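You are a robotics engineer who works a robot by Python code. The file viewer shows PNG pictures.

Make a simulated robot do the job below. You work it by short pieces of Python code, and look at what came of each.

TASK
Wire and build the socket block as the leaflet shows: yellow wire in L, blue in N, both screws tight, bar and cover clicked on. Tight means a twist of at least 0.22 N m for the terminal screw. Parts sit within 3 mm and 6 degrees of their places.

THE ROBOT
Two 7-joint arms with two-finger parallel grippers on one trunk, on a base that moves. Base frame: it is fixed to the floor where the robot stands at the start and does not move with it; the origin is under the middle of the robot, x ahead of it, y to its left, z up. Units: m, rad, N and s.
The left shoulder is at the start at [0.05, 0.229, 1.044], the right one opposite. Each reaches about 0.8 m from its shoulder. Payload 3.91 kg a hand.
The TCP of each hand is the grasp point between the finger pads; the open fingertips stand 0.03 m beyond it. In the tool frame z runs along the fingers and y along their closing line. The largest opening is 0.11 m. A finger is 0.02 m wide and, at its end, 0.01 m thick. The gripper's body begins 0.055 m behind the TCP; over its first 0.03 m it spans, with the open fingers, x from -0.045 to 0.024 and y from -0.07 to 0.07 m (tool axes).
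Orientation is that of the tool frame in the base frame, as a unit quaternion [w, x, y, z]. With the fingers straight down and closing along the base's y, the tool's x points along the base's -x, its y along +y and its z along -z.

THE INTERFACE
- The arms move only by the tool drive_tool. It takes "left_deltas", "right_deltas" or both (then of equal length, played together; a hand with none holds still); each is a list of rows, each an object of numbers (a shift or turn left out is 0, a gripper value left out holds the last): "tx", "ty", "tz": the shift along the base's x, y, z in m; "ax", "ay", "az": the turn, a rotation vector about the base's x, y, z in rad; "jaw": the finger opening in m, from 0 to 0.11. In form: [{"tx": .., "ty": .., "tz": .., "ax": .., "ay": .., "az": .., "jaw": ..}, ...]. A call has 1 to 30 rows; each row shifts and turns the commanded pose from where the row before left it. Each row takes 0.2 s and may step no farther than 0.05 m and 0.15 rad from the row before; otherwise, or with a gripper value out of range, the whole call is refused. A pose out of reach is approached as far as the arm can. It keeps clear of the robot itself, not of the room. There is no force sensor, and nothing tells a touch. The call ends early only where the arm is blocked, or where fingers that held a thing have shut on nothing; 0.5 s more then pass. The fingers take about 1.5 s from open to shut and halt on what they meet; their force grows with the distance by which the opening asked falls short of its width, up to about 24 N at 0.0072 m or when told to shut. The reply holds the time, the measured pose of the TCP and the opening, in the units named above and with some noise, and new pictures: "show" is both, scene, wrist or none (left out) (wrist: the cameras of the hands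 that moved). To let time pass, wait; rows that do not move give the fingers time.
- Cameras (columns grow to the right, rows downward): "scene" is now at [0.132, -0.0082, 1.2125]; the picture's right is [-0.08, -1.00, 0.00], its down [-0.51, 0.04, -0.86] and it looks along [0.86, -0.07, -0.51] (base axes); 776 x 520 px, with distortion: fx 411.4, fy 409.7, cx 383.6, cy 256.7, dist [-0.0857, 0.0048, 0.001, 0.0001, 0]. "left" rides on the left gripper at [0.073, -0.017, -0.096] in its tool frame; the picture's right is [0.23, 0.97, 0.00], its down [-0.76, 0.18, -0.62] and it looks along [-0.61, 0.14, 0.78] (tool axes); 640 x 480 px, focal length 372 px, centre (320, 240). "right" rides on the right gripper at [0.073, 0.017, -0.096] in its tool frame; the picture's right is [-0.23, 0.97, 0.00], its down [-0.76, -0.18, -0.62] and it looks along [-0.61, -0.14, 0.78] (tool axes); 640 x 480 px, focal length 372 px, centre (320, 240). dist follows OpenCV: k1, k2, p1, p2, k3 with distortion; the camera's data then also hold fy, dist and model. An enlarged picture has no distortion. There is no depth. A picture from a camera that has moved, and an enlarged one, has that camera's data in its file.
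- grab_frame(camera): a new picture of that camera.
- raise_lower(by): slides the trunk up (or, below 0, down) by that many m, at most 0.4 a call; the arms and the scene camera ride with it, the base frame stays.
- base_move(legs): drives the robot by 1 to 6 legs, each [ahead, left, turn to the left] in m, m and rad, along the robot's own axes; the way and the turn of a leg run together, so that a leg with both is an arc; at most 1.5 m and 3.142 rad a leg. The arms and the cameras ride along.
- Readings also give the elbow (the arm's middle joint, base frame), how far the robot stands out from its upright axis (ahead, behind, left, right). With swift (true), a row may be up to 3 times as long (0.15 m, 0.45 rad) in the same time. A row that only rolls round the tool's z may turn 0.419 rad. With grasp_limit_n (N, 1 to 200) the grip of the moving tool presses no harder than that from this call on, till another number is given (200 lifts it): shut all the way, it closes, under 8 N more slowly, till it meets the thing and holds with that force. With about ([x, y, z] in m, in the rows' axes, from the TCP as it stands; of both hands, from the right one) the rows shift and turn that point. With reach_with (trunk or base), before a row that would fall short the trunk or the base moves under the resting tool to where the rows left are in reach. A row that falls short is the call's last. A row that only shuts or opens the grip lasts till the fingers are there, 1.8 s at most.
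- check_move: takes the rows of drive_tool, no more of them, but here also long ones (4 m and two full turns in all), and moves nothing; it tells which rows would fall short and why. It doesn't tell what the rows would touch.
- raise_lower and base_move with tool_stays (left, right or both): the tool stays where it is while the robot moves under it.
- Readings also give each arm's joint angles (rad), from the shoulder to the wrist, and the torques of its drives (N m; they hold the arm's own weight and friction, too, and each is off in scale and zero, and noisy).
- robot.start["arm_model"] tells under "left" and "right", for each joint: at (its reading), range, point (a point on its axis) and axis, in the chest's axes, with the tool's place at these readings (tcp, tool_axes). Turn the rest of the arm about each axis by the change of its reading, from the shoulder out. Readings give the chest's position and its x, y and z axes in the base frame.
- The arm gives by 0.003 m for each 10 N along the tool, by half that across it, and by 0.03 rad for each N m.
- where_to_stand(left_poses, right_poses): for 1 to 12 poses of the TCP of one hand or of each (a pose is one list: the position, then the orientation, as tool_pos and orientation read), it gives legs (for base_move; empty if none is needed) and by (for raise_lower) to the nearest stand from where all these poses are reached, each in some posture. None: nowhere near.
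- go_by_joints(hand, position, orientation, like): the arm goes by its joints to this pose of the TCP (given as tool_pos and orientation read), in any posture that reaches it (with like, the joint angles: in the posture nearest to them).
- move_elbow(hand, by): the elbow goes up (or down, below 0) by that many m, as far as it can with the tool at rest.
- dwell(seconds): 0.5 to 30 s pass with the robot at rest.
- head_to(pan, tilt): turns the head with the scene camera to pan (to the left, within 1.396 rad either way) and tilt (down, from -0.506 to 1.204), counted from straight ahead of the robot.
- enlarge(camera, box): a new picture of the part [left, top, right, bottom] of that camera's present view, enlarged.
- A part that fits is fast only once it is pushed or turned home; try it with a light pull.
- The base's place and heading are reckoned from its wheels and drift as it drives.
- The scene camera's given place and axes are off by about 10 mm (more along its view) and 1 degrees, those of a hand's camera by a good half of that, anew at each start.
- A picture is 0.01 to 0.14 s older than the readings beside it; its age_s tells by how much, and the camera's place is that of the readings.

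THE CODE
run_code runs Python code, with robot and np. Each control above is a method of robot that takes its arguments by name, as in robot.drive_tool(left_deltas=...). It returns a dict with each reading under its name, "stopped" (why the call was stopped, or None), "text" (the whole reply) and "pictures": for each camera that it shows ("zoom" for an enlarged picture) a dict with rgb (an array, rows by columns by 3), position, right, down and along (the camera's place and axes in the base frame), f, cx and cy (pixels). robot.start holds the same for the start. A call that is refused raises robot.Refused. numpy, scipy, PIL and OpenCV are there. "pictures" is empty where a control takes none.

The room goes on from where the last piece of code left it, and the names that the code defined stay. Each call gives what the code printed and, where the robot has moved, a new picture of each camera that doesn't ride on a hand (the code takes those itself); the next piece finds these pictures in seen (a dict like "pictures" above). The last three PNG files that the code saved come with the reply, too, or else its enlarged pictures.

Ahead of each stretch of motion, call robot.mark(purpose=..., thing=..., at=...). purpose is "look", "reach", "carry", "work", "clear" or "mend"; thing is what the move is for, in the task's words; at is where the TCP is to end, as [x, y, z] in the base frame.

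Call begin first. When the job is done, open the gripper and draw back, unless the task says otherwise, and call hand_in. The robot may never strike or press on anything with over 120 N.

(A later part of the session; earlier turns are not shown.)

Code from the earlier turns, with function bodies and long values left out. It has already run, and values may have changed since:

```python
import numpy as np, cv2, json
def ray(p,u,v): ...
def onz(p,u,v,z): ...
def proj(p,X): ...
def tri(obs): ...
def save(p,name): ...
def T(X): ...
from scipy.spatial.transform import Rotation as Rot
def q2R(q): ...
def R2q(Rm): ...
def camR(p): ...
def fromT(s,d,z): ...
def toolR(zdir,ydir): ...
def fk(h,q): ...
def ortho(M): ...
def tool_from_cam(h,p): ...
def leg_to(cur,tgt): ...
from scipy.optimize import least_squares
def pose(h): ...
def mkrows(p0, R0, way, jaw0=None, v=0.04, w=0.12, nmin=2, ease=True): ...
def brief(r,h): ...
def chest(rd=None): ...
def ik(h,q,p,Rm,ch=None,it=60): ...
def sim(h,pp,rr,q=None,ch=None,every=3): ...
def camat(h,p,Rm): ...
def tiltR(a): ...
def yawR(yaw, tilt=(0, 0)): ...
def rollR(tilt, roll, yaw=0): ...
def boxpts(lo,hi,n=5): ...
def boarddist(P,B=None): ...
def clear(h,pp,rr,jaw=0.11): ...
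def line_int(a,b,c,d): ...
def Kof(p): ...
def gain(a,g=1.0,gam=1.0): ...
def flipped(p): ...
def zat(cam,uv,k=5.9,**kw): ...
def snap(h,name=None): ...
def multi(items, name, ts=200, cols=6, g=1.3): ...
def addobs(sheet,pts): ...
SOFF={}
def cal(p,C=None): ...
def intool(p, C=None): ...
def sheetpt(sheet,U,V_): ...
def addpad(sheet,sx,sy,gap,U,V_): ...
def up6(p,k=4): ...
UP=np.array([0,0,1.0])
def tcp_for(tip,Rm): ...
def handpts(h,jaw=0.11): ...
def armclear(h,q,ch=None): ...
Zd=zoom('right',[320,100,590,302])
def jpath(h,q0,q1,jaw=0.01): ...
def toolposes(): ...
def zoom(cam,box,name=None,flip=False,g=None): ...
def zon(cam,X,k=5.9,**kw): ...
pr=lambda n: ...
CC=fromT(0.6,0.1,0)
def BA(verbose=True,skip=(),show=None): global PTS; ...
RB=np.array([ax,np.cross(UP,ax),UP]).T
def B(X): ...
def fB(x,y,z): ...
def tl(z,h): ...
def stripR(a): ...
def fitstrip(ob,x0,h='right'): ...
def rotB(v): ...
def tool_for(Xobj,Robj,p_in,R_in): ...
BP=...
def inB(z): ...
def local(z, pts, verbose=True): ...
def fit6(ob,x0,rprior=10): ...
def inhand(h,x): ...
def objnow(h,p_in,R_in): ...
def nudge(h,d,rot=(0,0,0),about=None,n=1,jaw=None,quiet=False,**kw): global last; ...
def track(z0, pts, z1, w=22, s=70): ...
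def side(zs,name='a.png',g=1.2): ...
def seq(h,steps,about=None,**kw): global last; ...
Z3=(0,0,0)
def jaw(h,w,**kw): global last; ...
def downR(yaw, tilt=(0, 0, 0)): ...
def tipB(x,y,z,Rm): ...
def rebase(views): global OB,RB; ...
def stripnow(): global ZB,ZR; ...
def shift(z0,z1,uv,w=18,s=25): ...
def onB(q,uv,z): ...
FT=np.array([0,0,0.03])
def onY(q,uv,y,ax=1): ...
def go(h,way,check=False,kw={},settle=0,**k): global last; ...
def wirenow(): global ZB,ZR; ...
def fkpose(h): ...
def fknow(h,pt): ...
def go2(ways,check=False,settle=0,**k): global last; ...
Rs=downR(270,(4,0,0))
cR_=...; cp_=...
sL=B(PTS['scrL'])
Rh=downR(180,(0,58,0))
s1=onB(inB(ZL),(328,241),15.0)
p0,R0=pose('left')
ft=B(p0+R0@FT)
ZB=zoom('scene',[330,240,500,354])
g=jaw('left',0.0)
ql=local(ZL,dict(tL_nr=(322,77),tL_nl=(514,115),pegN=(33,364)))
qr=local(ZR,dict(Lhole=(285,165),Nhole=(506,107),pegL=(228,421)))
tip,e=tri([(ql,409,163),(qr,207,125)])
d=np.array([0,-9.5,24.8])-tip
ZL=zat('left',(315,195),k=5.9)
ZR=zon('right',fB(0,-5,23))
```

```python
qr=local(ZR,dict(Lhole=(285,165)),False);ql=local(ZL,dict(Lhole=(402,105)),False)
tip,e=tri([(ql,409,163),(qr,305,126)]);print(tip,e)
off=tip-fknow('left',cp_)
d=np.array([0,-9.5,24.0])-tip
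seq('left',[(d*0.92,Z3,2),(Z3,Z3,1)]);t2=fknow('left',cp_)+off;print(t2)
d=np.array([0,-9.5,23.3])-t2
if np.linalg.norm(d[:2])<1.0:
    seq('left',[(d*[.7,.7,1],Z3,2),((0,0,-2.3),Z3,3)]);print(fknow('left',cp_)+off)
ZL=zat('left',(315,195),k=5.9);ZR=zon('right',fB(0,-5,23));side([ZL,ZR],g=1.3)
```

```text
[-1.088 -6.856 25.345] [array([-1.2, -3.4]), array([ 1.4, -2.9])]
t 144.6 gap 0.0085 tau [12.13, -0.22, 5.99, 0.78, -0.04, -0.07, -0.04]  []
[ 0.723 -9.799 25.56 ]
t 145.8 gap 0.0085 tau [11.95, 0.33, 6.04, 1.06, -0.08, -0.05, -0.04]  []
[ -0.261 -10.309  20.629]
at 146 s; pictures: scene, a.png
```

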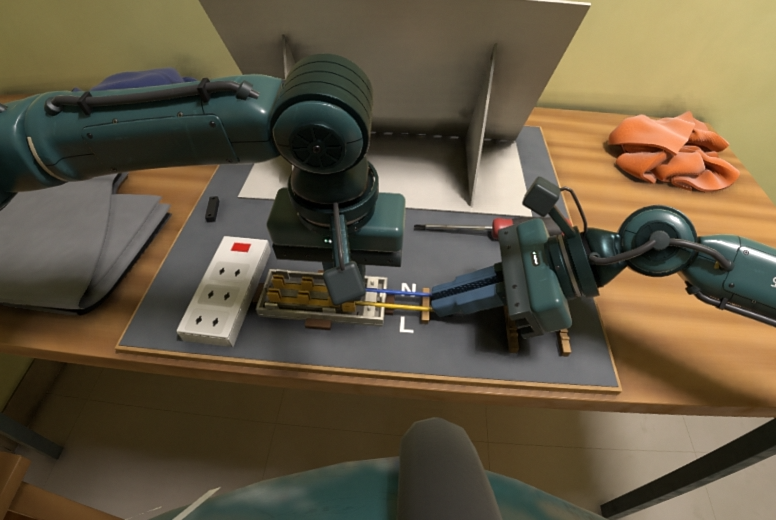

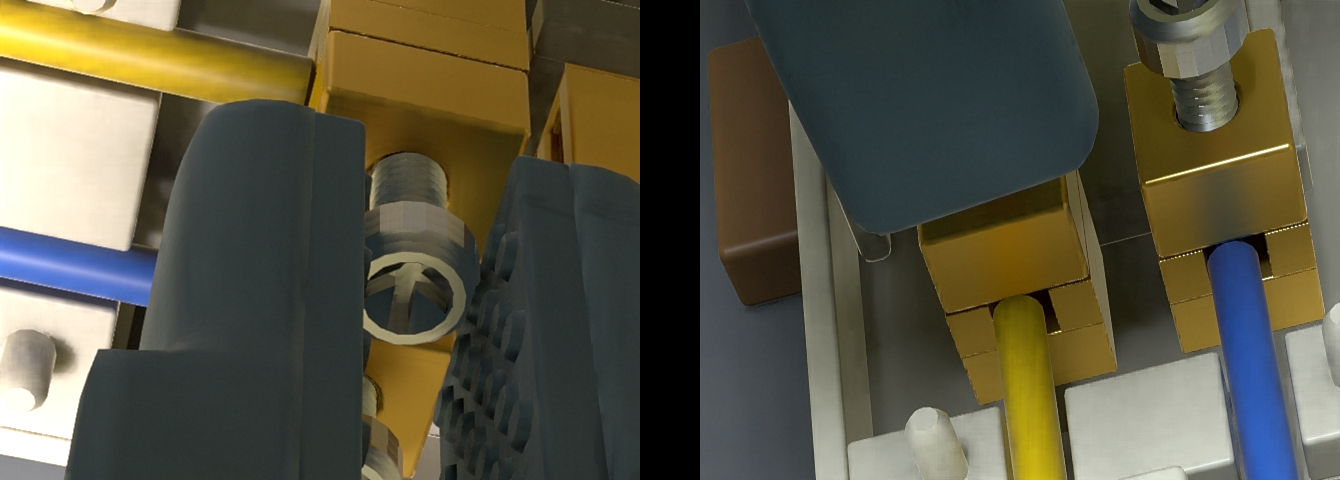

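```python
seq('left',[((0,0.4,-3.2),Z3,4),(Z3,Z3,1)]);print(fknow('left',cp_)+off)
robot.mark(purpose='clear',thing='second terminal screw',at=[float(x) for x in tipB(0,-9.5,60,Rs)])
if jaw('left',0.016)<0.013: last=robot.dwell(seconds=0.5);print(last['left_finger_gap'])
seq('left',[((0,0,14),Z3,2),((-8,0,40),Z3,2)])
ZB=zoom('scene',[330,240,500,354]);ZR=zon('right',fB(0,-5,23));side([ZB,ZR],g=1.2)
ZD=zoom('scene',[405,175,585,295],'b.png',g=1.3)
```

```text
t 146.9 gap 0.0085 tau [11.28, 0.8, 5.7, 1.0, -0.03, -0.19, -0.06]  []
[  0.005 -10.15   18.739]
t 147.5 gap 0.0162 
t 148.7 gap 0.0162 tau [12.1, 0.09, 5.82, -0.07, -0.06, -0.06, -0.13]  []
at 149 s; pictures: scene, a.png, b.png
```

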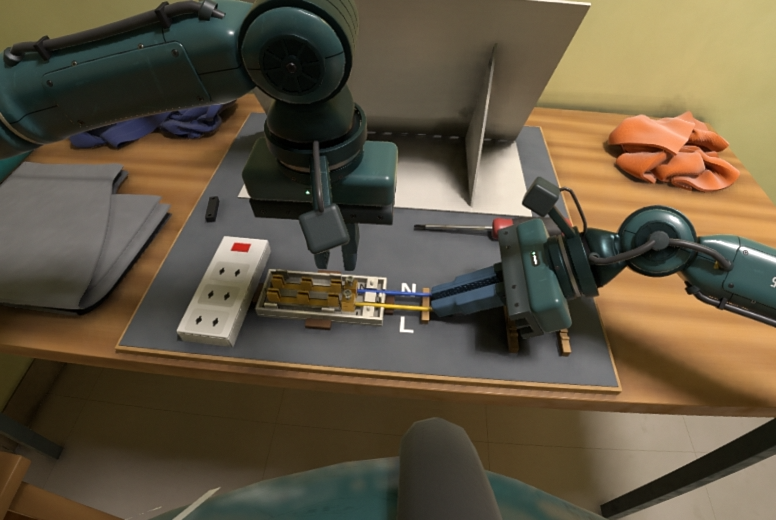

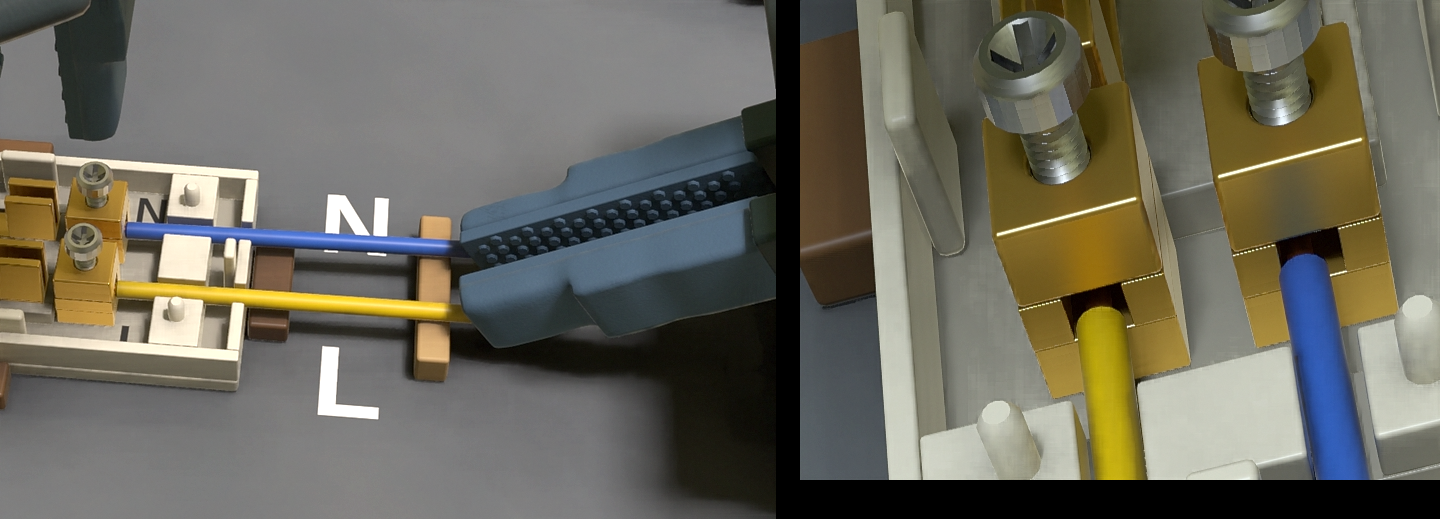

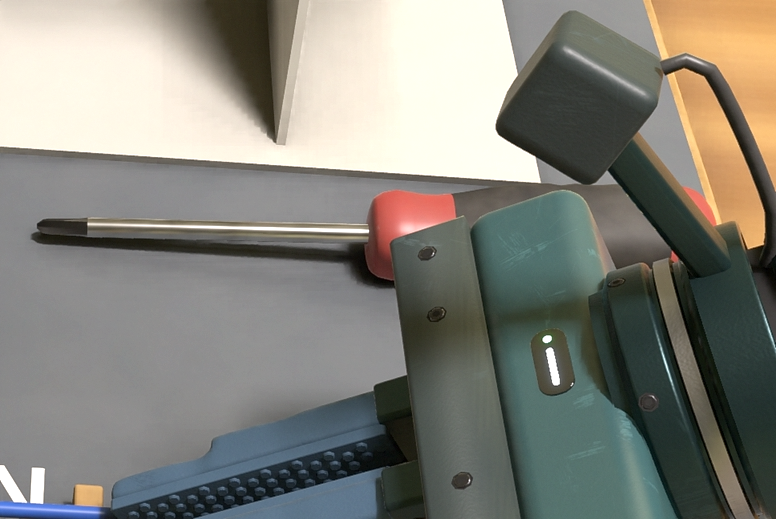

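```python
def fromstand(X,k):
    s=SOFF[k];return Rot.from_rotvec([0,0,-s[2]]).apply(X-CC-[s[0],s[1],0])+CC
q=cal(Zd)
for n,uv,z in (('junction',(238,36),11),('end',(313,450),19.5),('chockN',(199,272),7),('chockF',(357,242),7),('wideN',(226,330),16),('wideF',(364,310),16),('neckN',(208,140),13),('neckF',(304,105),13),('endN',(240,400),18.5),('endF',(377,380),18.5),('frontN',(194,75),12),('frontF',(301,60),12),('midN',(211,225),15),('midF',(340,205),15)):
    print(n,np.round(B(fromstand(onz(q,*uv,0.7912+z/1e3),2)),1),end='; ')
qs=inB(ZD);print();print('tip',onB(qs,(38,227),2),'junction',onB(qs,(369,233),10.5))
```

```text
junction [168.5 124.6  11. ]; end [272.9 122.8  19.5]; chockN [224.8 104.9   7. ]; chockF [225.  144.8   7. ]; wideN [240.4 108.   16. ]; wideF [241.7 141.2  16. ]; neckN [192.7 112.5  13. ]; neckF [189.2 136.8  13. ]; endN [257.9 108.   18.5]; endF [258.8 140.6  18.5]; frontN [175.8 112.2  12. ]; frontF [178.  138.2  12. ]; midN [213.9 109.2  15. ]; midF [215.3 140.4  15. ]; 
tip [ 68.545 128.682   2.   ] junction [171.34 126.62  10.5 ]
at 149 s; pictures: none, as the robot has not moved
```

```python
dT=np.array([68.5,128,2.0]);dE=np.array([274,123,19.5]);dax=(dE-dT)/np.linalg.norm(dE-dT)
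gp=dT+dax*115.5;print(gp)
Rg=rotB((0,0,-1.4))@downR(180,(0,-4.9,0));pg=fB(*gp)-Rg@[0,0,0.0222]
p0,R0=pose('right')
way=[(p0+RB@[0.012,0,0.012],R0),(tipB(160,70,58,Rg),downR(180,(0,20,0)),0.045),(pg+0.032*UP,Rg)]
pp,rr=go('right',way,check=True,w=0.14);clear('right',pp,rr,0.045);q=sim('right',pp,rr,every=30);print(armclear('right',q))
robot.mark(purpose='reach',thing='screwdriver',at=[float(x) for x in pg])
if armclear('right',q)>0.06:
    go('right',way,w=0.14,settle=1);print(fknow('right',FT))
    P1=snap('right');q=inB(P1);im=gain(P1['rgb'],1.4,0.85).copy()
    for X in (dT+dax*40,dT+dax*102,gp,dE): cv2.circle(im,tuple(np.round(proj(q,X)).astype(int)),3,(0,255,0),1)
    save(im,'a.png')
```

```text
[183.55  125.201  11.797]
10 every row is in reach
board clearance 0.042 at 10 max d 0.27
0 [ 1.13  0.92 -1.45  2.01 -1.18  0.66 -0.9 ] 0.0 elb [ 0.115 -0.068  0.958] wr [0.369 0.088 0.923]
10 [ 1.69  0.41 -1.73  1.44 -1.49  1.54 -0.55] 0.0 elb [0.244 0.039 1.074] wr [0.488 0.213 1.046]
0.08259293161931815
t 151.2  gap 0.0455 q [ 1.67  0.4  -1.71  1.42 -1.51  1.56 -0.56] tau [15.39, -0.17, 5.89, -0.31, -0.05, 0.01, 0.04] err [1.4 3.6 0.6] []
[184.032 128.865  36.751]
at 151 s; pictures: scene, a.png
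```

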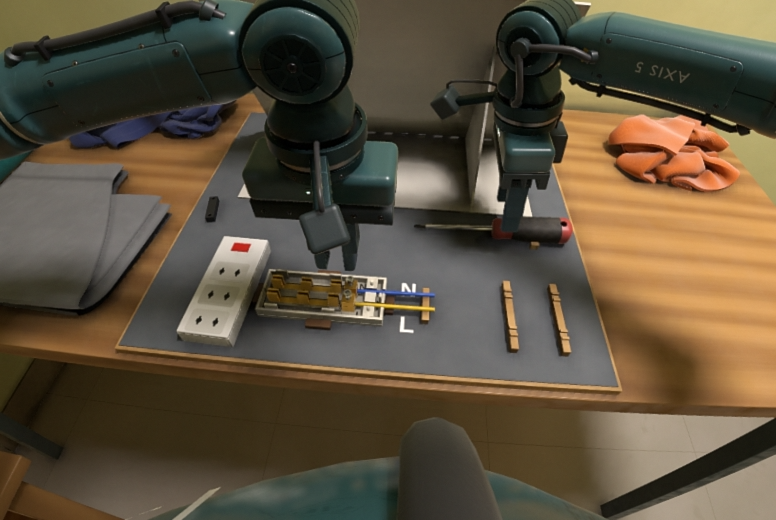

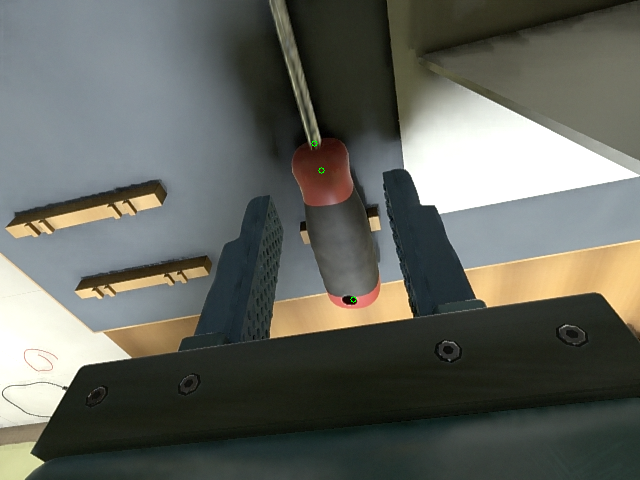

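```python
seq('right',[((0,-2.2,-10),Z3,1),((0,0,-22),Z3,3)]);print(fknow('right',FT))
g=jaw('right',0.0)
PICK=pose('right');PICKfk=fkpose('right')
ZD=zoom('scene',[405,175,585,295],'b.png',g=1.3)
if 0.02<g<0.03:
    robot.mark(purpose='carry',thing='screwdriver',at=[float(x) for x in fB(110,-20,160)])
    last=robot.raise_lower(by=0.10);print(last['right_finger_gap'],last['chest position'],fknow('right',FT),fknow('left',FT))
    def horizR(az):
        z=np.array([np.cos(np.radians(az)),np.sin(np.radians(az)),0]);x=np.array([0,0,-1.]);return RB@np.array([x,np.cross(z,x),z]).T
    gpt=np.array([0,0,0.0222])
    for az in (110,135,160):
        Rv=horizR(az);way=[(fB(110,0,165)-Rv@gpt,Rv)]
        pp,rr=go('right',way,check=True,w=0.145);clear('right',pp,rr,0.03);sim('right',pp,rr,every=5)
        hp=handpts('right',0.03);print('minz',min(B(x)[2] for i in range(len(pp)) for x in pp[i]+rr[i].apply(hp)),'minx',min(B(x)[0] for i in range(len(pp)) for x in pp[i]+rr[i].apply(hp)),[np.round(B(pp[i]+rr[i].apply([.1155,0,.0222]))) for i in range(0,len(pp),5)])
```

```text
t 152.3 gap 0.0455 tau [15.4, -0.39, 5.58, -0.61, -0.03, 0.04, 0.06]  []
[183.217 125.432   5.344]
t 153.1 gap 0.0265 
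0.0265 [0.7814, 0.6652, 1.1416] [183.78  125.883 104.924] [ -7.641  -5.815 180.094]
17 right hand would fall short: row 15, 16, 17 (row 15: joint 3, 5 at its end (1 is at the shoulder); short by 0.009 m and 0.122 rad; another posture of the arm reaches the last pose; with reach_with the robot looks for a place from which the rows are in reach)
board clearance 0.035 at 0 max d 0.27
0 [ 1.64  0.4  -1.76  1.44 -1.53  1.5  -0.54] 0.0 elb [0.245 0.041 1.158] wr [0.488 0.213 1.116]
5 [ 1.77  0.37 -1.93  1.9  -1.98  1.49 -0.41] 0.0 elb [0.254 0.04  1.192] wr [0.536 0.086 1.098]
10 [ 1.85  0.2  -2.2   2.25 -2.52  1.68 -0.3 ] 0.0 elb [0.304 0.047 1.214] wr [ 0.534 -0.037  1.039]
15 [ 1.95 -0.22 -2.57  2.39 -2.86  1.96 -0.21] 0.0162 elb [0.429 0.034 1.237] wr [ 0.499 -0.109  0.982]
17 [ 2.01 -0.34 -2.57  2.42 -2.86  2.01 -0.26] 0.0412 elb [0.463 0.018 1.249] wr [ 0.501 -0.124  0.986]
minz 54.99999999999982 minx 7.135429518411449 [array([ 68., 127., 103.]), array([69., 60., 77.]), array([88., 15., 52.]), array([107.,   0.,  46.])]
19 right hand would fall short: row 12, 13, 14, 15, 16, 17, 18, 19 (row 12: joint 3, 5 at its end (1 is at the shoulder); short by 0.002 m and 0.052 rad; another posture of the arm reaches the last pose; with reach_with the robot looks for a place from which the rows are in reach)
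board clearance 0.035 at 0 max d 0.27
0 [ 1.64  0.4  -1.76  1.44 -1.53  1.5  -0.54] 0.0 elb [0.245 0.041 1.158] wr [0.488 0.213 1.116]
5 [ 1.75  0.46 -1.9   1.93 -2.01  1.39 -0.46] 0.0 elb [0.23  0.032 1.186] wr [0.512 0.09  1.1  ]
10 [ 1.8   0.44 -2.17  2.3  -2.72  1.45 -0.42] 0.0 elb [0.231 0.031 1.195] wr [ 0.488 -0.02   1.047]
15 [ 2.18 -0.27 -2.57  2.45 -2.86  1.66  0.02] 0.0655 elb [0.442 0.001 1.297] wr [ 0.492 -0.097  1.018]
19 [ 2.22 -0.4  -2.57  2.51 -2.86  1.83 -0.17] 0.1367 elb [ 0.48  -0.017  1.298] wr [ 0.487 -0.121  1.016]
minz 54.99999999999993 minx 27.004378929625783 [array([ 68., 127., 103.]), array([69., 61., 85.]), array([86., 14., 61.]), array([105.,  -2.,  47.])]
21 right hand would fall short: row 11, 12, 13, 14, 15, 16, 17, 18, 19, 20, 21 (row 11: joint 5 at its end (1 is at the shoulder); short by 0.006 m and 0.105 rad; another posture of the arm reaches the last pose; with reach_with the robot looks for a place from which the rows are in reach)
board clearance 0.035 at 0 max d 0.27
0 [ 1.64  0.4  -1.76  1.44 -1.53  1.5  -0.54] 0.0 elb [0.245 0.041 1.158] wr [0.488 0.213 1.116]
5 [ 1.72  0.53 -1.87  1.95 -2.03  1.3  -0.52] 0.0 elb [0.209 0.024 1.177] wr [0.491 0.096 1.102]
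10 [ 1.71  0.66 -2.08  2.3  -2.81  1.18 -0.55] 0.0 elb [0.173 0.003 1.167] wr [0.45  0.001 1.051]
15 [-0.11  0.18 -0.25  2.34 -2.55  0.9  -3.  ] 0.0 elb [ 0.299 -0.267  0.836] wr [ 0.388 -0.026  0.991]
20 [ 0.87  1.07 -1.47  2.17 -2.34 -0.23 -2.9 ] 0.0 elb [ 0.086 -0.124  1.036] wr [0.343 0.011 0.957]
21 [ 0.97  1.07 -1.58  2.15 -2.43 -0.29 -2.84] 0.0 elb [ 0.086 -0.115  1.048] wr [0.34  0.017 0.956]
minz 54.79942379777102 minx 41.4707271942669 [array([ 68., 127., 103.]), array([68., 62., 94.]), array([84., 12., 72.]), array([104.,  -6.,  52.]), array([111.,  -1.,  49.])]
at 155 s; pictures: scene, b.png
```

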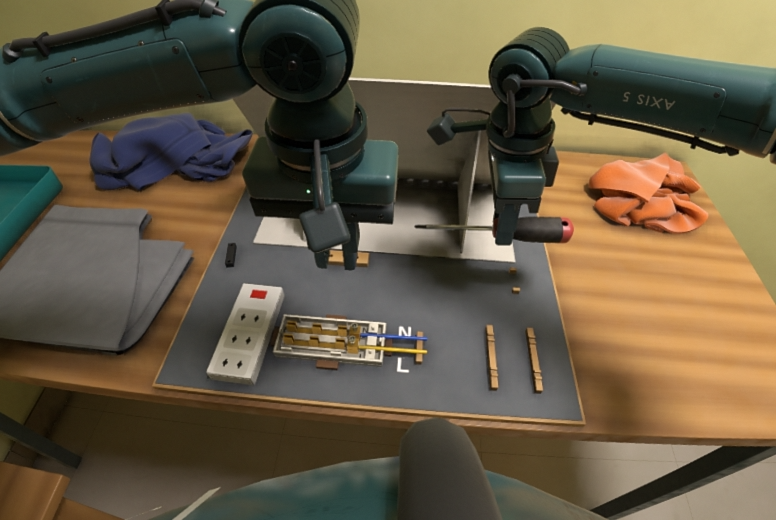

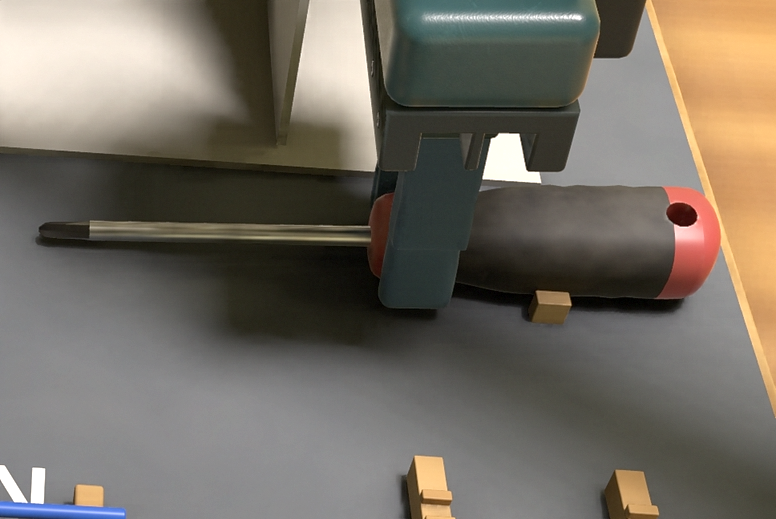

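```python
Rv=downR(0,(0,90,0));HO=np.array([115,0,165.])
WAYUP=[(fB(178,60,125),downR(135,(0,15,0))),(fB(150,10,150),downR(65,(0,52,0))),(fB(*HO),Rv)]
way=[(p-R_@gpt,R_) for p,R_ in WAYUP]
pp,rr=go('right',way,check=True,w=0.145);clear('right',pp,rr,0.03);sim('right',pp,rr,every=7)
print([np.round(B(pp[i]+rr[i].apply([.1155,0,.0222]))) for i in range(0,len(pp),4)])
go('right',way,w=0.145,settle=1)
print(fknow('right',gpt),B(pose('right')[0]+Rv@gpt))
PL=snap('left');P1=snap('right');side([PL,P1])
```

```text
26 every row is in reach
board clearance 0.03 at 3 max d 0.27
0 [ 1.64  0.4  -1.76  1.44 -1.53  1.5  -0.54] 0.0 elb [0.245 0.041 1.158] wr [0.488 0.213 1.116]
7 [ 1.58  0.73 -1.65  1.82 -1.42  1.25  0.32] 0.0 elb [ 0.158 -0.007  1.143] wr [0.414 0.149 1.121]
14 [ 1.43  0.96 -1.57  1.95 -1.1   0.94  0.89] 0.0 elb [ 0.108 -0.058  1.114] wr [0.348 0.121 1.089]
21 [ 1.17  1.02 -1.49  1.92 -0.57  0.76  1.14] 0.0 elb [ 0.096 -0.085  1.073] wr [0.318 0.109 1.016]
26 [ 0.94  0.98 -1.4   1.89 -0.16  0.69  1.21] 0.0 elb [ 0.102 -0.098  1.033] wr [0.324 0.09  0.956]
[array([ 68., 127., 103.]), array([ 80., 134., 130.]), array([111., 144., 147.]), array([147., 139., 137.]), array([179., 117., 113.]), array([165.,  72.,  70.]), array([131.,  19.,  50.])]
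t 160.6  gap 0.0265 q [ 0.93  0.98 -1.39  1.89 -0.16  0.69  1.21] tau [10.86, 2.36, 5.86, 2.07, 0.72, 0.55, 0.01] err [ 1.  -0.8  0.3] []
[114.739   1.417 165.133] [115.988  -0.767 165.329]
at 161 s; pictures: scene, a.png
```

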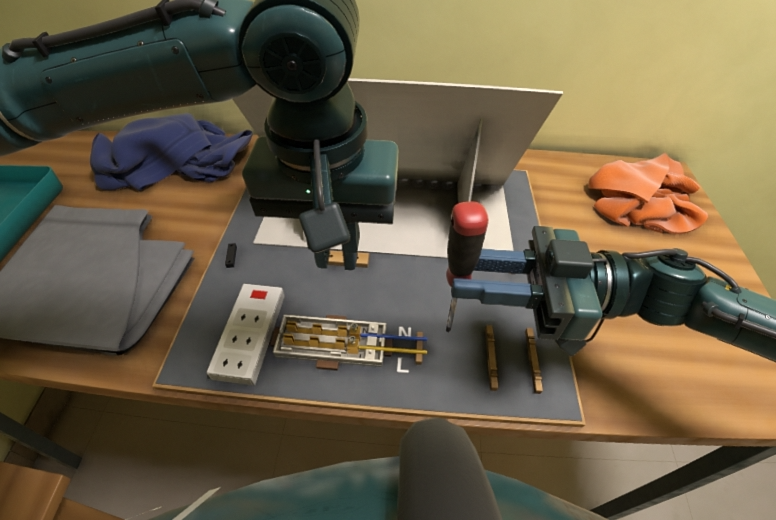

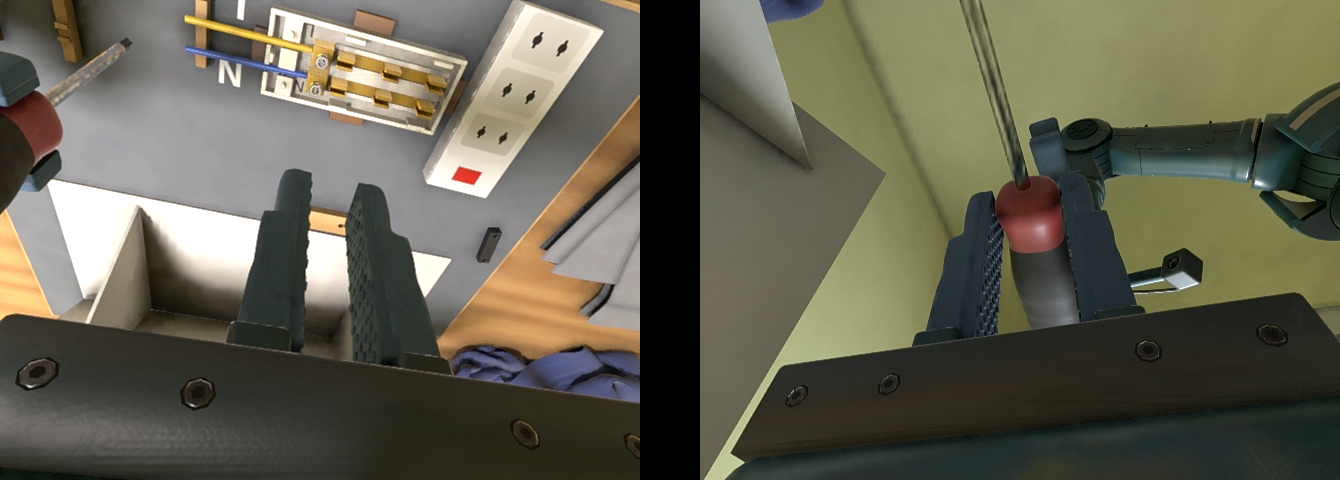

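```python
ZD=zoom('scene',[355,190,575,337],'b.png',g=1.3)
M1=multi([('dt','left',(127,44)),('dt','scene',(448,328)),('dj','right',(322,185))],'c.png')
Rl=downR(180)
way=[(tipB(45,0,183,Rl),downR(195),0.052),(tipB(115,0,181,Rl),Rl)]
pp,rr=go('left',way,check=True,w=0.145,v=0.03);sim('left',pp,rr,every=30)
```

```text
13 every row is in reach
0 [ 1.55  0.55 -1.38  2.05  1.57 -1.73  1.52] 0.0 elb [0.952 0.025 1.141] wr [0.658 0.063 1.191]
13 [ 1.57  0.14 -1.41  1.68  1.58 -1.73 -0.01] 0.0 elb [0.831 0.06  1.143] wr [0.536 0.087 1.192]
at 161 s; pictures: scene, b.png, c.png
```

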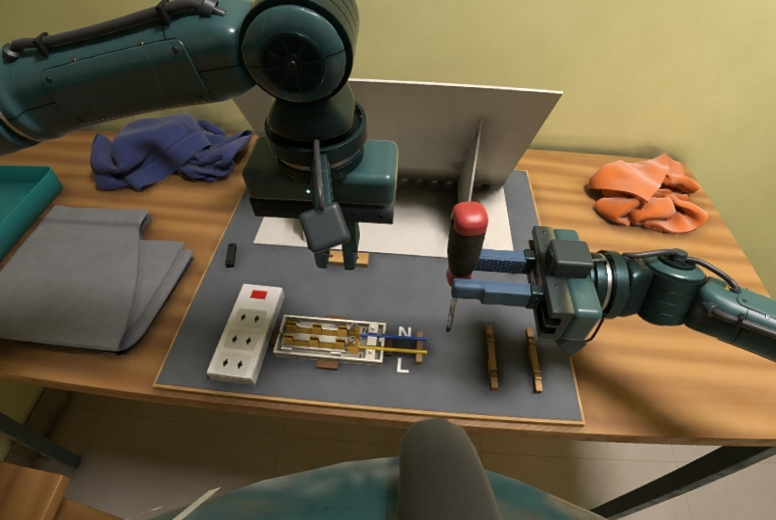

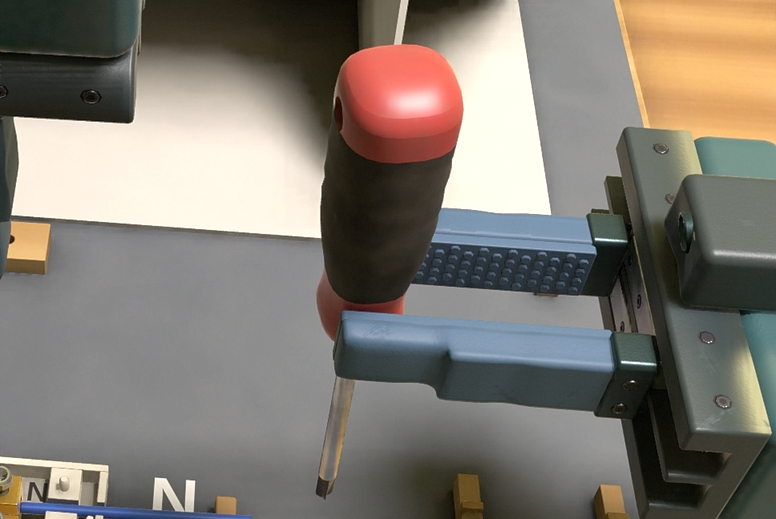

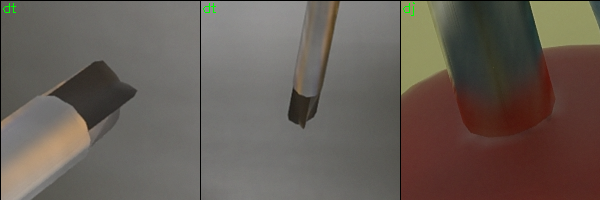

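```python
a=sheetpt(M1,124,74);b=sheetpt(M1,303,127);c=sheetpt(M1,507,112)
tip=tri([(inB(a[0]),*a[1:]),(inB(b[0]),*b[1:])]);print(tip)
print('tip on y',onY(inB(b[0]),b[1:],-0.5),'top',onY(inB(ZD),(402,88),-0.5),onB(inB(ZD),(402,88),255),'junction in tool',onY(intool(c[0]),c[1:],0)*1e3)
robot.mark(purpose='reach',thing='screwdriver handle',at=[float(x) for x in way[-1][0]])
go('left',way,w=0.145,v=0.025,settle=1)
print(fknow('left',FT),B(pose('left')[0]+Rl@FT))
ZD=zoom('scene',[355,170,595,337]);ZL=zat('left',(315,165),k=2.0);side([ZD,ZL],g=1.4)
```

```text
(array([119.833,   3.935,  43.342]), [array([ 4.8, -5.1]), array([ 2.1, -2.8])])
tip on y [118.549  -0.5    49.447] top [113.394  -0.5   246.378] [111.451 -10.025 255.   ] junction in tool [14.159  0.    19.652]
t 163.5  gap 0.0519 q [ 1.56  0.14 -1.4   1.7   1.58 -1.74 -0.01] tau [13.62, 0.69, 6.17, 0.69, 0.01, -0.06, -0.07] err [-1.9 -3.7 -0.9] []
[114.129  -1.136 182.554] [113.126  -3.661 180.079]
at 164 s; pictures: scene, a.png
```

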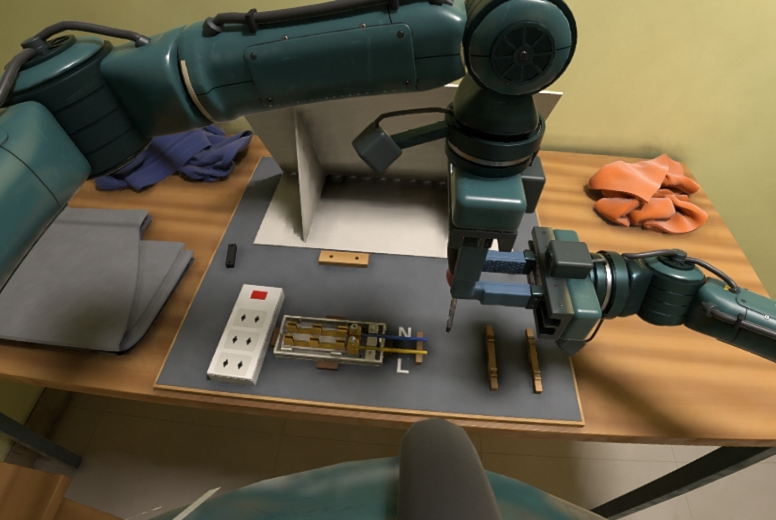

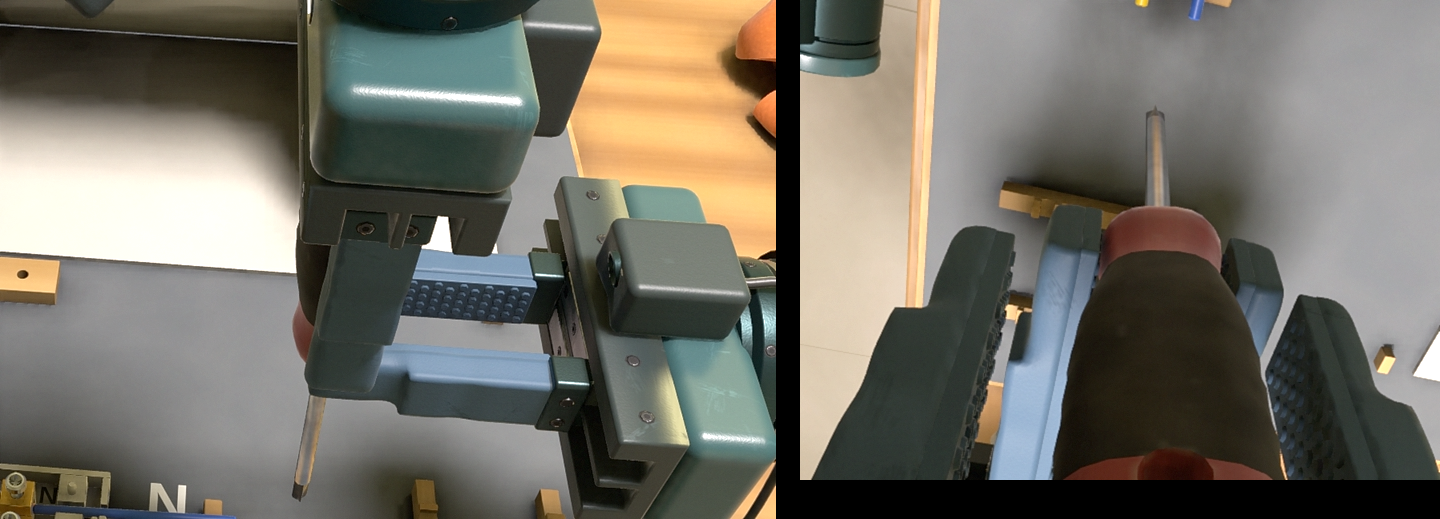

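```python
def localtool(z,h,pts):
    q=tl(z,h);p0=q['position'].copy()
    def res(x):
        q['position']=p0+x/1e3;return np.r_[np.concatenate([proj(q,m)-uv for m,uv in pts])/1.5,x/1.5]
    s=least_squares(res,np.zeros(3));print('shift',np.round(s.x,2),np.round(res(s.x)[:-3]*1.5,1));return q
qs=localtool(ZD,'left',[((0.023,-0.056,-0.055),(304,243)),((-0.023,-0.056,-0.055),(496,256)),((0,-0.0355,0.03),(339,399))]);ql=intool(ZL)
t_,e=tri([(qs,299,501),(ql,355,112)]);print('tip',t_*1e3,e)
# top of handle from the earlier scene zoom (scene camera has not moved)
qB=inB(ZD);tp,tR=ZD['tool']['left']
def inL(X): return (tR.T@(fB(*X)-tp)+(qs['position']-tl(ZD,'left')['position']))*1e3
print('top',inL([113.39,-0.5,246.4]),'tip',inL([118.55,-0.5,49.4]),'tipnow',onY(qB,(299,501),-0.5))
for uvs,z in ((((257,450),(479,430)),-0.02),(((304,230),(421,240)),0.05)):
    d=ray(ql,*uvs[0])[1]+ray(ql,*uvs[1])[1];o=ql['position'];print('axis pt at x=0',(o+d*(0-o[0])/d[0])*1e3)
print('hole',onY(ql,(376,468),0.0165,0)*1e3)
```

```text
shift [1.3  2.22 2.42] [-1.1  2.1 -0.5  4.5  1.6 -8.4]
tip [ -5.391   4.62  160.529] [array([ 1.1, -0.4]), array([-0.1, -1.5])]
top [  1.38    5.372 -33.905] tip [ -5.444   5.515 163.044] tipnow [118.307  -0.5    50.047]
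axis pt at x=0 [ 0.     2.692 -6.187]
axis pt at x=0 [ 0.     3.503 61.501]
hole [ 16.5    -1.226 -29.138]
at 164 s; pictures: none, as the robot has not moved
```

```python
f0=fkpose('left');TIPw=f0[0]+f0[1]@t_;MIDw=f0[0]+f0[1]@[-0.00035,0.0028,0]
seq('left',[((0.2,2.0,-1.5),(0.6,-1.8,0),3),(Z3,Z3,1)])
f1=fkpose('left');e1=f1[1].T@(TIPw-f1[0])*1e3;e2=f1[1].T@(MIDw-f1[0])*1e3;print(e1,e2)
if abs(e1[0])>0.8:
    seq('left',[((-e1[0]*0.8,e2[1]*0.7,0),Z3,1),(Z3,Z3,1)]);f1=fkpose('left');print(f1[1].T@(TIPw-f1[0])*1e3,f1[1].T@(MIDw-f1[0])*1e3)
g=jaw('left',0.0)
HOL,HOR=pose('left'),pose('right');HOLfk,HORfk=fkpose('left'),fkpose('right')
if 0.028<g<0.036:
    robot.mark(purpose='clear',thing='screwdriver',at=[float(x) for x in fB(200,0,150)])
    if jaw('right',0.042)<0.036: last=robot.dwell(seconds=0.5)
    seq('right',[((55,0,-8),Z3,2)])
    ZD=zoom('scene',[355,170,595,337]);ZL=zat('left',(315,165),k=2.0);side([ZD,ZL],g=1.4)
    M1=multi([('dt','left',(323,95)),('dt','scene',(448,328))],'c.png')
```

```text
t 164.4 gap 0.0519 tau [12.93, 0.51, 6.5, 0.91, -0.08, -0.01, -0.08]  []
[ -0.203  -0.031 158.482] [-0.042 -0.076 -2.136]
t 165.2 gap 0.0333 
t 165.8 gap 0.0415 
t 166.8 gap 0.0415 tau [9.64, 2.99, 5.43, 1.96, 0.76, 0.36, -0.01]  []
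at 167 s; pictures: scene, a.png, c.png
```

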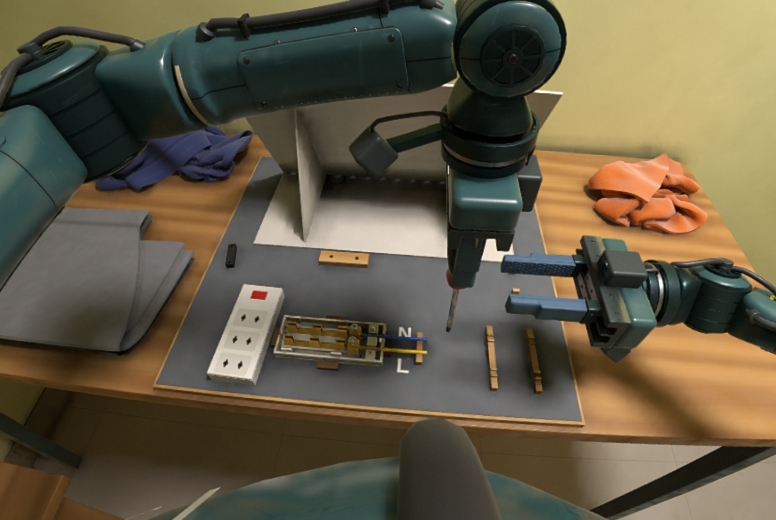

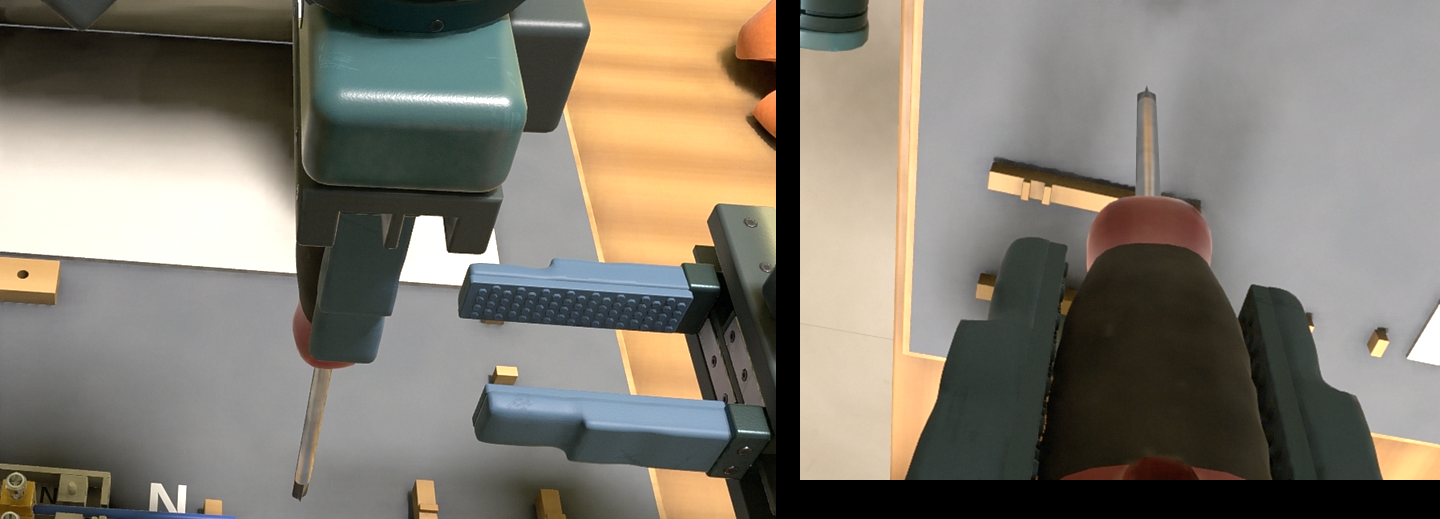

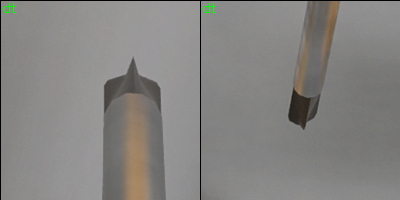

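```python
a=sheetpt(M1,133,68);print(onB(intool(a[0]),a[1:],0.1585)*1e3)
DT=np.array([0,0,0.1585])
Rd=downR(261);pN=fB(0,9.5,44)-Rd@DT
ways={'left':[(fB(60,5,56)-Rd@DT,downR(220)),(pN,Rd)],
      'right':[(fB(200,0,130),downR(90,(0,75,0)),0.008),(tipB(150,0,60,Rh),downR(170,(0,60,0))),(tipB(108,0.5,15,Rh),Rh)]}
o=go2(ways,check=True,w=0.145);sim('right',*o['right'],every=9);hp=handpts('right',0.03);pp,rr=o['right'];print('minz',[round(min(B(x)[2] for x in pp[i]+rr[i].apply(hp))) for i in range(0,len(pp),3)])
robot.mark(purpose='reach',thing='N terminal screw, with the screwdriver',at=[float(x) for x in fB(0,9.5,29)-Rd@DT])
go2(ways,w=0.145,settle=1)
print(fknow('left',DT),fknow('right',FT))
ZB=zon('scene',fB(45,0,20));ZL=zat('left',(323,90));side([ZB,ZL],g=1.3)
```

```text
[  1.368   0.216 158.5  ]
24 every row is in reach
0 [ 0.89  1.1  -1.37  1.84 -0.13  0.85  1.17] 0.0 elb [ 0.082 -0.125  1.047] wr [0.268 0.09  0.95 ]
9 [ 0.82  1.09 -1.21  1.85 -0.49  0.87  0.29] 0.0 elb [ 0.083 -0.129  1.04 ] wr [0.265 0.099 0.969]
18 [ 0.75  1.03 -1.11  1.87 -0.9   0.88 -0.64] 0.0 elb [ 0.092 -0.125  1.023] wr [0.286 0.099 0.976]
24 [ 0.7   0.83 -1.19  1.82 -1.29  0.74 -1.14] 0.0 elb [ 0.132 -0.102  0.979] wr [0.356 0.09  0.923]
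minz [49, 41, 48, 72, 88, 80, 72, 55, 7]
left t 172.1  gap 0.033 q [ 1.52  0.51 -1.38  1.94  1.58 -1.74  1.28] tau [12.61, 0.28, 6.18, 0.17, 0.02, -0.01, -0.05] err [-1.7 -0.1  1.3] []
right t 172.1  gap 0.0073 q [ 0.68  0.82 -1.17  1.8  -1.3   0.75 -1.15] tau [9.45, 2.87, 5.05, 2.77, 0.7, -0.24, -0.04] err [-0.1  1.2 -2.8] []
[-1.194 11.272 46.707] [108.53    3.102  12.935]
at 172 s; pictures: scene, a.png
```

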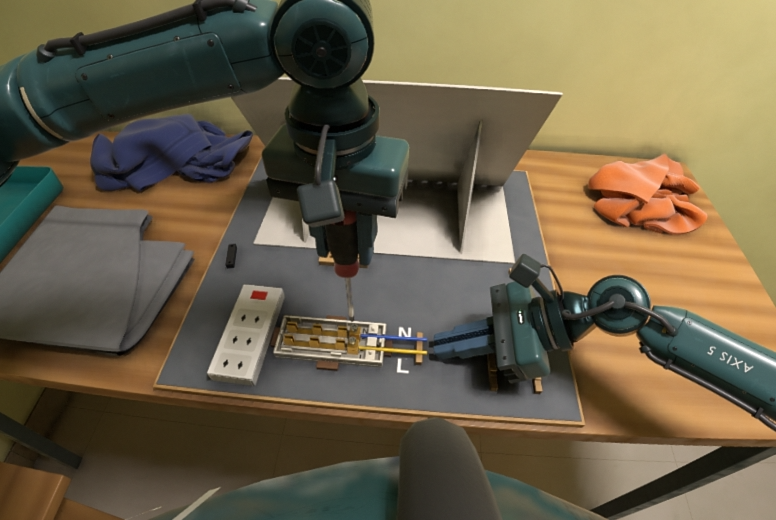

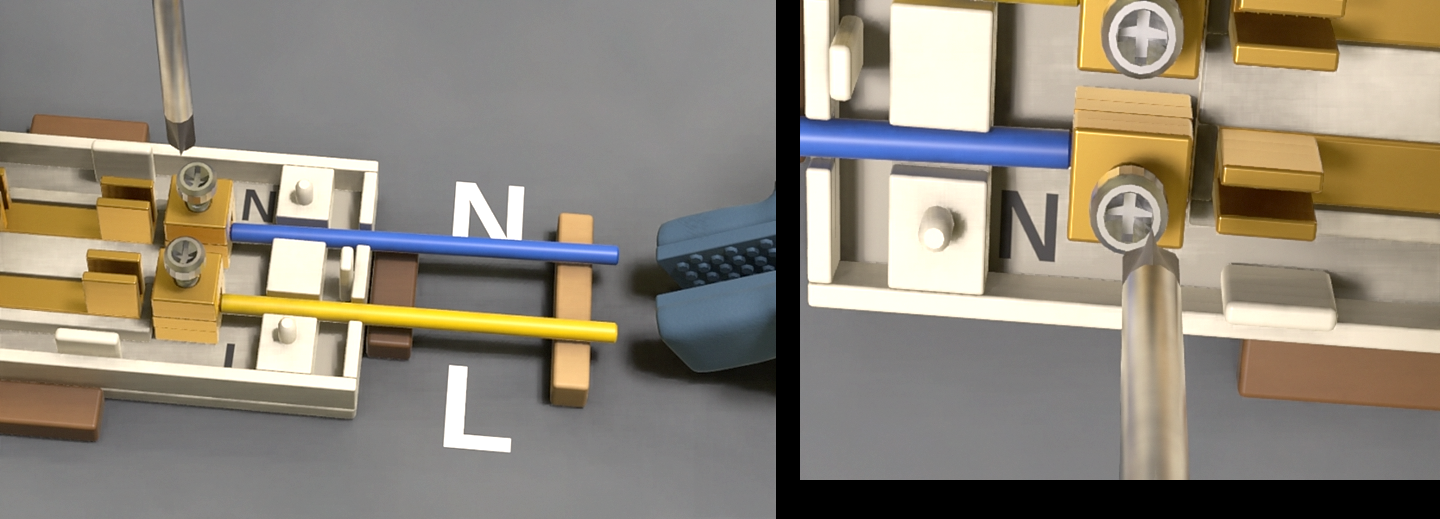

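```python
qs,ql=rebase([(ZB,dict(b_fr=(378,162),b_nr=(357,387),pegN=(304,183),pegL=(286,322))),(ZL,dict(b_fr=(8,305),pegN=(136,237)))])
hN=tri([(qs,196,180),(ql,329,215)]);hL=tri([(qs,185,253),(ql,342,36)]);tip=tri([(qs,182,151),(ql,351,230)]);print(hN,hL,tip)
print([onB(ql,(351,230),z) for z in (43,45,47)],onB(ql,(329,215),32),onB(qs,(196,180),32))
seq('right',[((-11.8,-0.6,0.8),Z3,4),(Z3,Z3,1)]);print(fknow('right',FT))
DT=np.array([0.0008,0.0002,0.1585])
t0=onB(ql,(351,230),45);offD=t0-fknow('left',DT);print(offD)
d=np.array([0,9.5,35.5])-t0
seq('left',[(d*[0.75,0.75,1],Z3,2),(Z3,Z3,1)]);print(fknow('left',DT)+offD)
ZB=zon('scene',fB(45,0,20));ZL=zat('left',(323,90));ZR=zon('right',fB(0,-5,23))
def tri3(name='a.png',g=1.25):
    save(gain(np.hstack([ZB['rgb'][100:400,100:700],ZL['rgb'][50:350,200:500],ZR['rgb'][0:300,160:640]]),g,0.85),name)
tri3()
```

```text
base moved [ 0.08  0.87 -0.21]
scene shift [-0.1   0.23  0.61] res [ 0.3 -2.6 -1.2  1.8 -0.  -0.4  0.9  0.7]
left shift [ 0.11 -0.31 -0.24] res [ 0.7 -0.  -0.7 -0.1]
(array([ 0.164, 10.551, 29.212]), [array([ 1. , -0.3]), array([ 1.8, -0.6])]) (array([ 0.313, -8.806, 30.658]), [array([ 0.4, -0.1]), array([ 0.8, -0.2])]) (array([-1.742,  6.599, 47.068]), [array([-0.1,  0. ]), array([-0.3,  0.1])])
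[array([-1.89 ,  7.851, 43.   ]), array([-1.83,  7.23, 45.  ]), array([-1.771,  6.61 , 47.   ])] [ 0.427  9.784 32.   ] [ 0.322  8.78  32.   ]
t 173.2 gap 0.0073 tau [10.44, 0.7, 4.82, 3.73, 0.84, -0.49, 0.01]  []
[96.674  2.92  13.374]
[-0.107 -2.43  -1.807]
t 174.2 gap 0.033 tau [13.39, -0.65, 6.34, 0.64, -0.04, -0.09, -0.06]  []
[ 0.745  9.258 34.212]
at 174 s; pictures: scene, a.png
```

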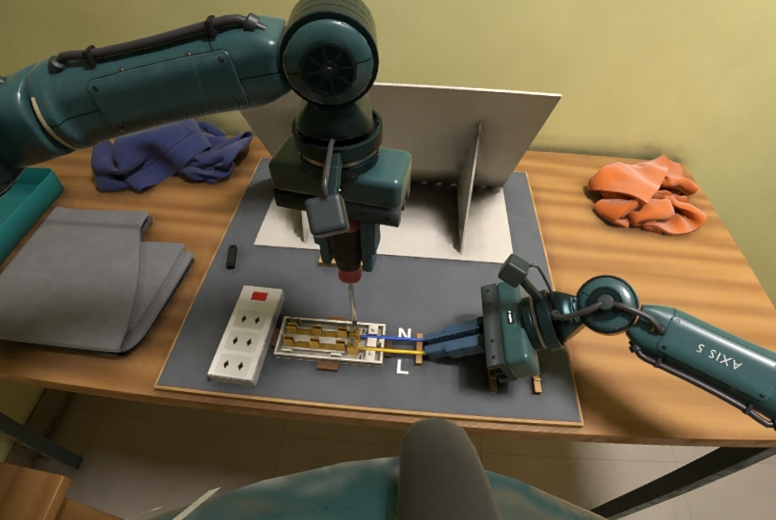

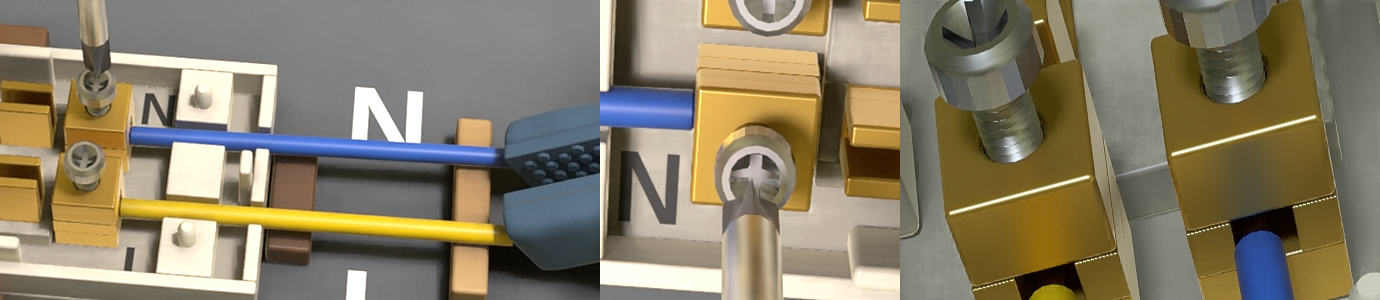

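```python
def wrench(h,tau0,tau=None,pt=np.zeros(3)):
    cp,cR=chest();x,Rx,P,A=fk(h,last[h+'_joint angles']);x=x+Rx@pt
    J=np.r_[np.cross(A,x-P).T,A.T];dt=np.array(tau if tau is not None else last[h+'_joint torques'])-tau0;w=1/np.array([.45,.45,.25,.3,.06,.06,.04])
    F=np.linalg.lstsq(J[[0,1,2,5]].T*w[:,None],dt*w,rcond=None)[0];return np.round(np.r_[RB.T@cR@F[:3],F[3]],2)
TAU0=np.array([12.9,0.1,6.25,0.55,-0.01,-0.04,-0.07])
def dstat(tag=''):
    p,Rm=fkpose('left');x=RB.T@Rm[:,0]
    print(tag,'tip',np.round(fknow('left',DT)+offD,2),'yaw',round(np.degrees(np.arctan2(x[1],x[0]))%360,1),'F,Tz',wrench('left',TAU0,pt=DT),'gap',last['left_finger_gap'])
def lseq(steps,**kw):
    global last
    p0,R0=fkpose('left');rows=[]
    for d,rot,n in steps:
        rows+=[dict(zip(('tx','ty','tz','ax','ay','az'),map(float,np.r_[RB@np.array(d,float)/1e3/n,RB@np.radians(rot)/n]))) for i in range(n)]
    last=robot.drive_tool(left_deltas=rows,**kw)
    ex=[l for l in last['text'].split('\n') if l.split(':')[0] not in robot.start and 'joints allow' not in l]
    if last['stopped'] or ex: print(last['stopped'],ex)
robot.mark(purpose='work',thing='N terminal screw',at=[float(x) for x in fB(0,9.5,26)-Rd@DT])
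lseq([((-0.4,0,-4),Z3,2),((0,0,-3),Z3,2),(Z3,Z3,1)]);dstat('seated')
ZB=zon('scene',fB(45,0,20));ZL=zat('left',(323,90));ZR=zon('right',fB(0,-5,23));tri3('a.png')
print(RB.T@fkpose('left')[1][:,2],RB.T@pose('left')[1][:,2])
try:
    lseq([(Z3,(0,0,-90),5),(Z3,Z3,1)]);dstat('turned')
except robot.Refused as ex: print(ex)
ZB=zon('scene',fB(45,0,20));ZL=zat('left',(323,90));ZR=zon('right',fB(0,-5,23));tri3('b.png')
```

```text
seated tip [ 0.32  7.89 29.9 ] yaw 261.0 F,Tz [ 0.4   1.18 -6.33  0.02] gap 0.033
[-0.004  0.005 -1.   ] [-0.002  0.004 -1.   ]
turned tip [ 0.34  7.48 29.35] yaw 171.2 F,Tz [ 0.15  0.41 -5.71  0.  ] gap 0.033
at 177 s; pictures: scene, a.png, b.png
```

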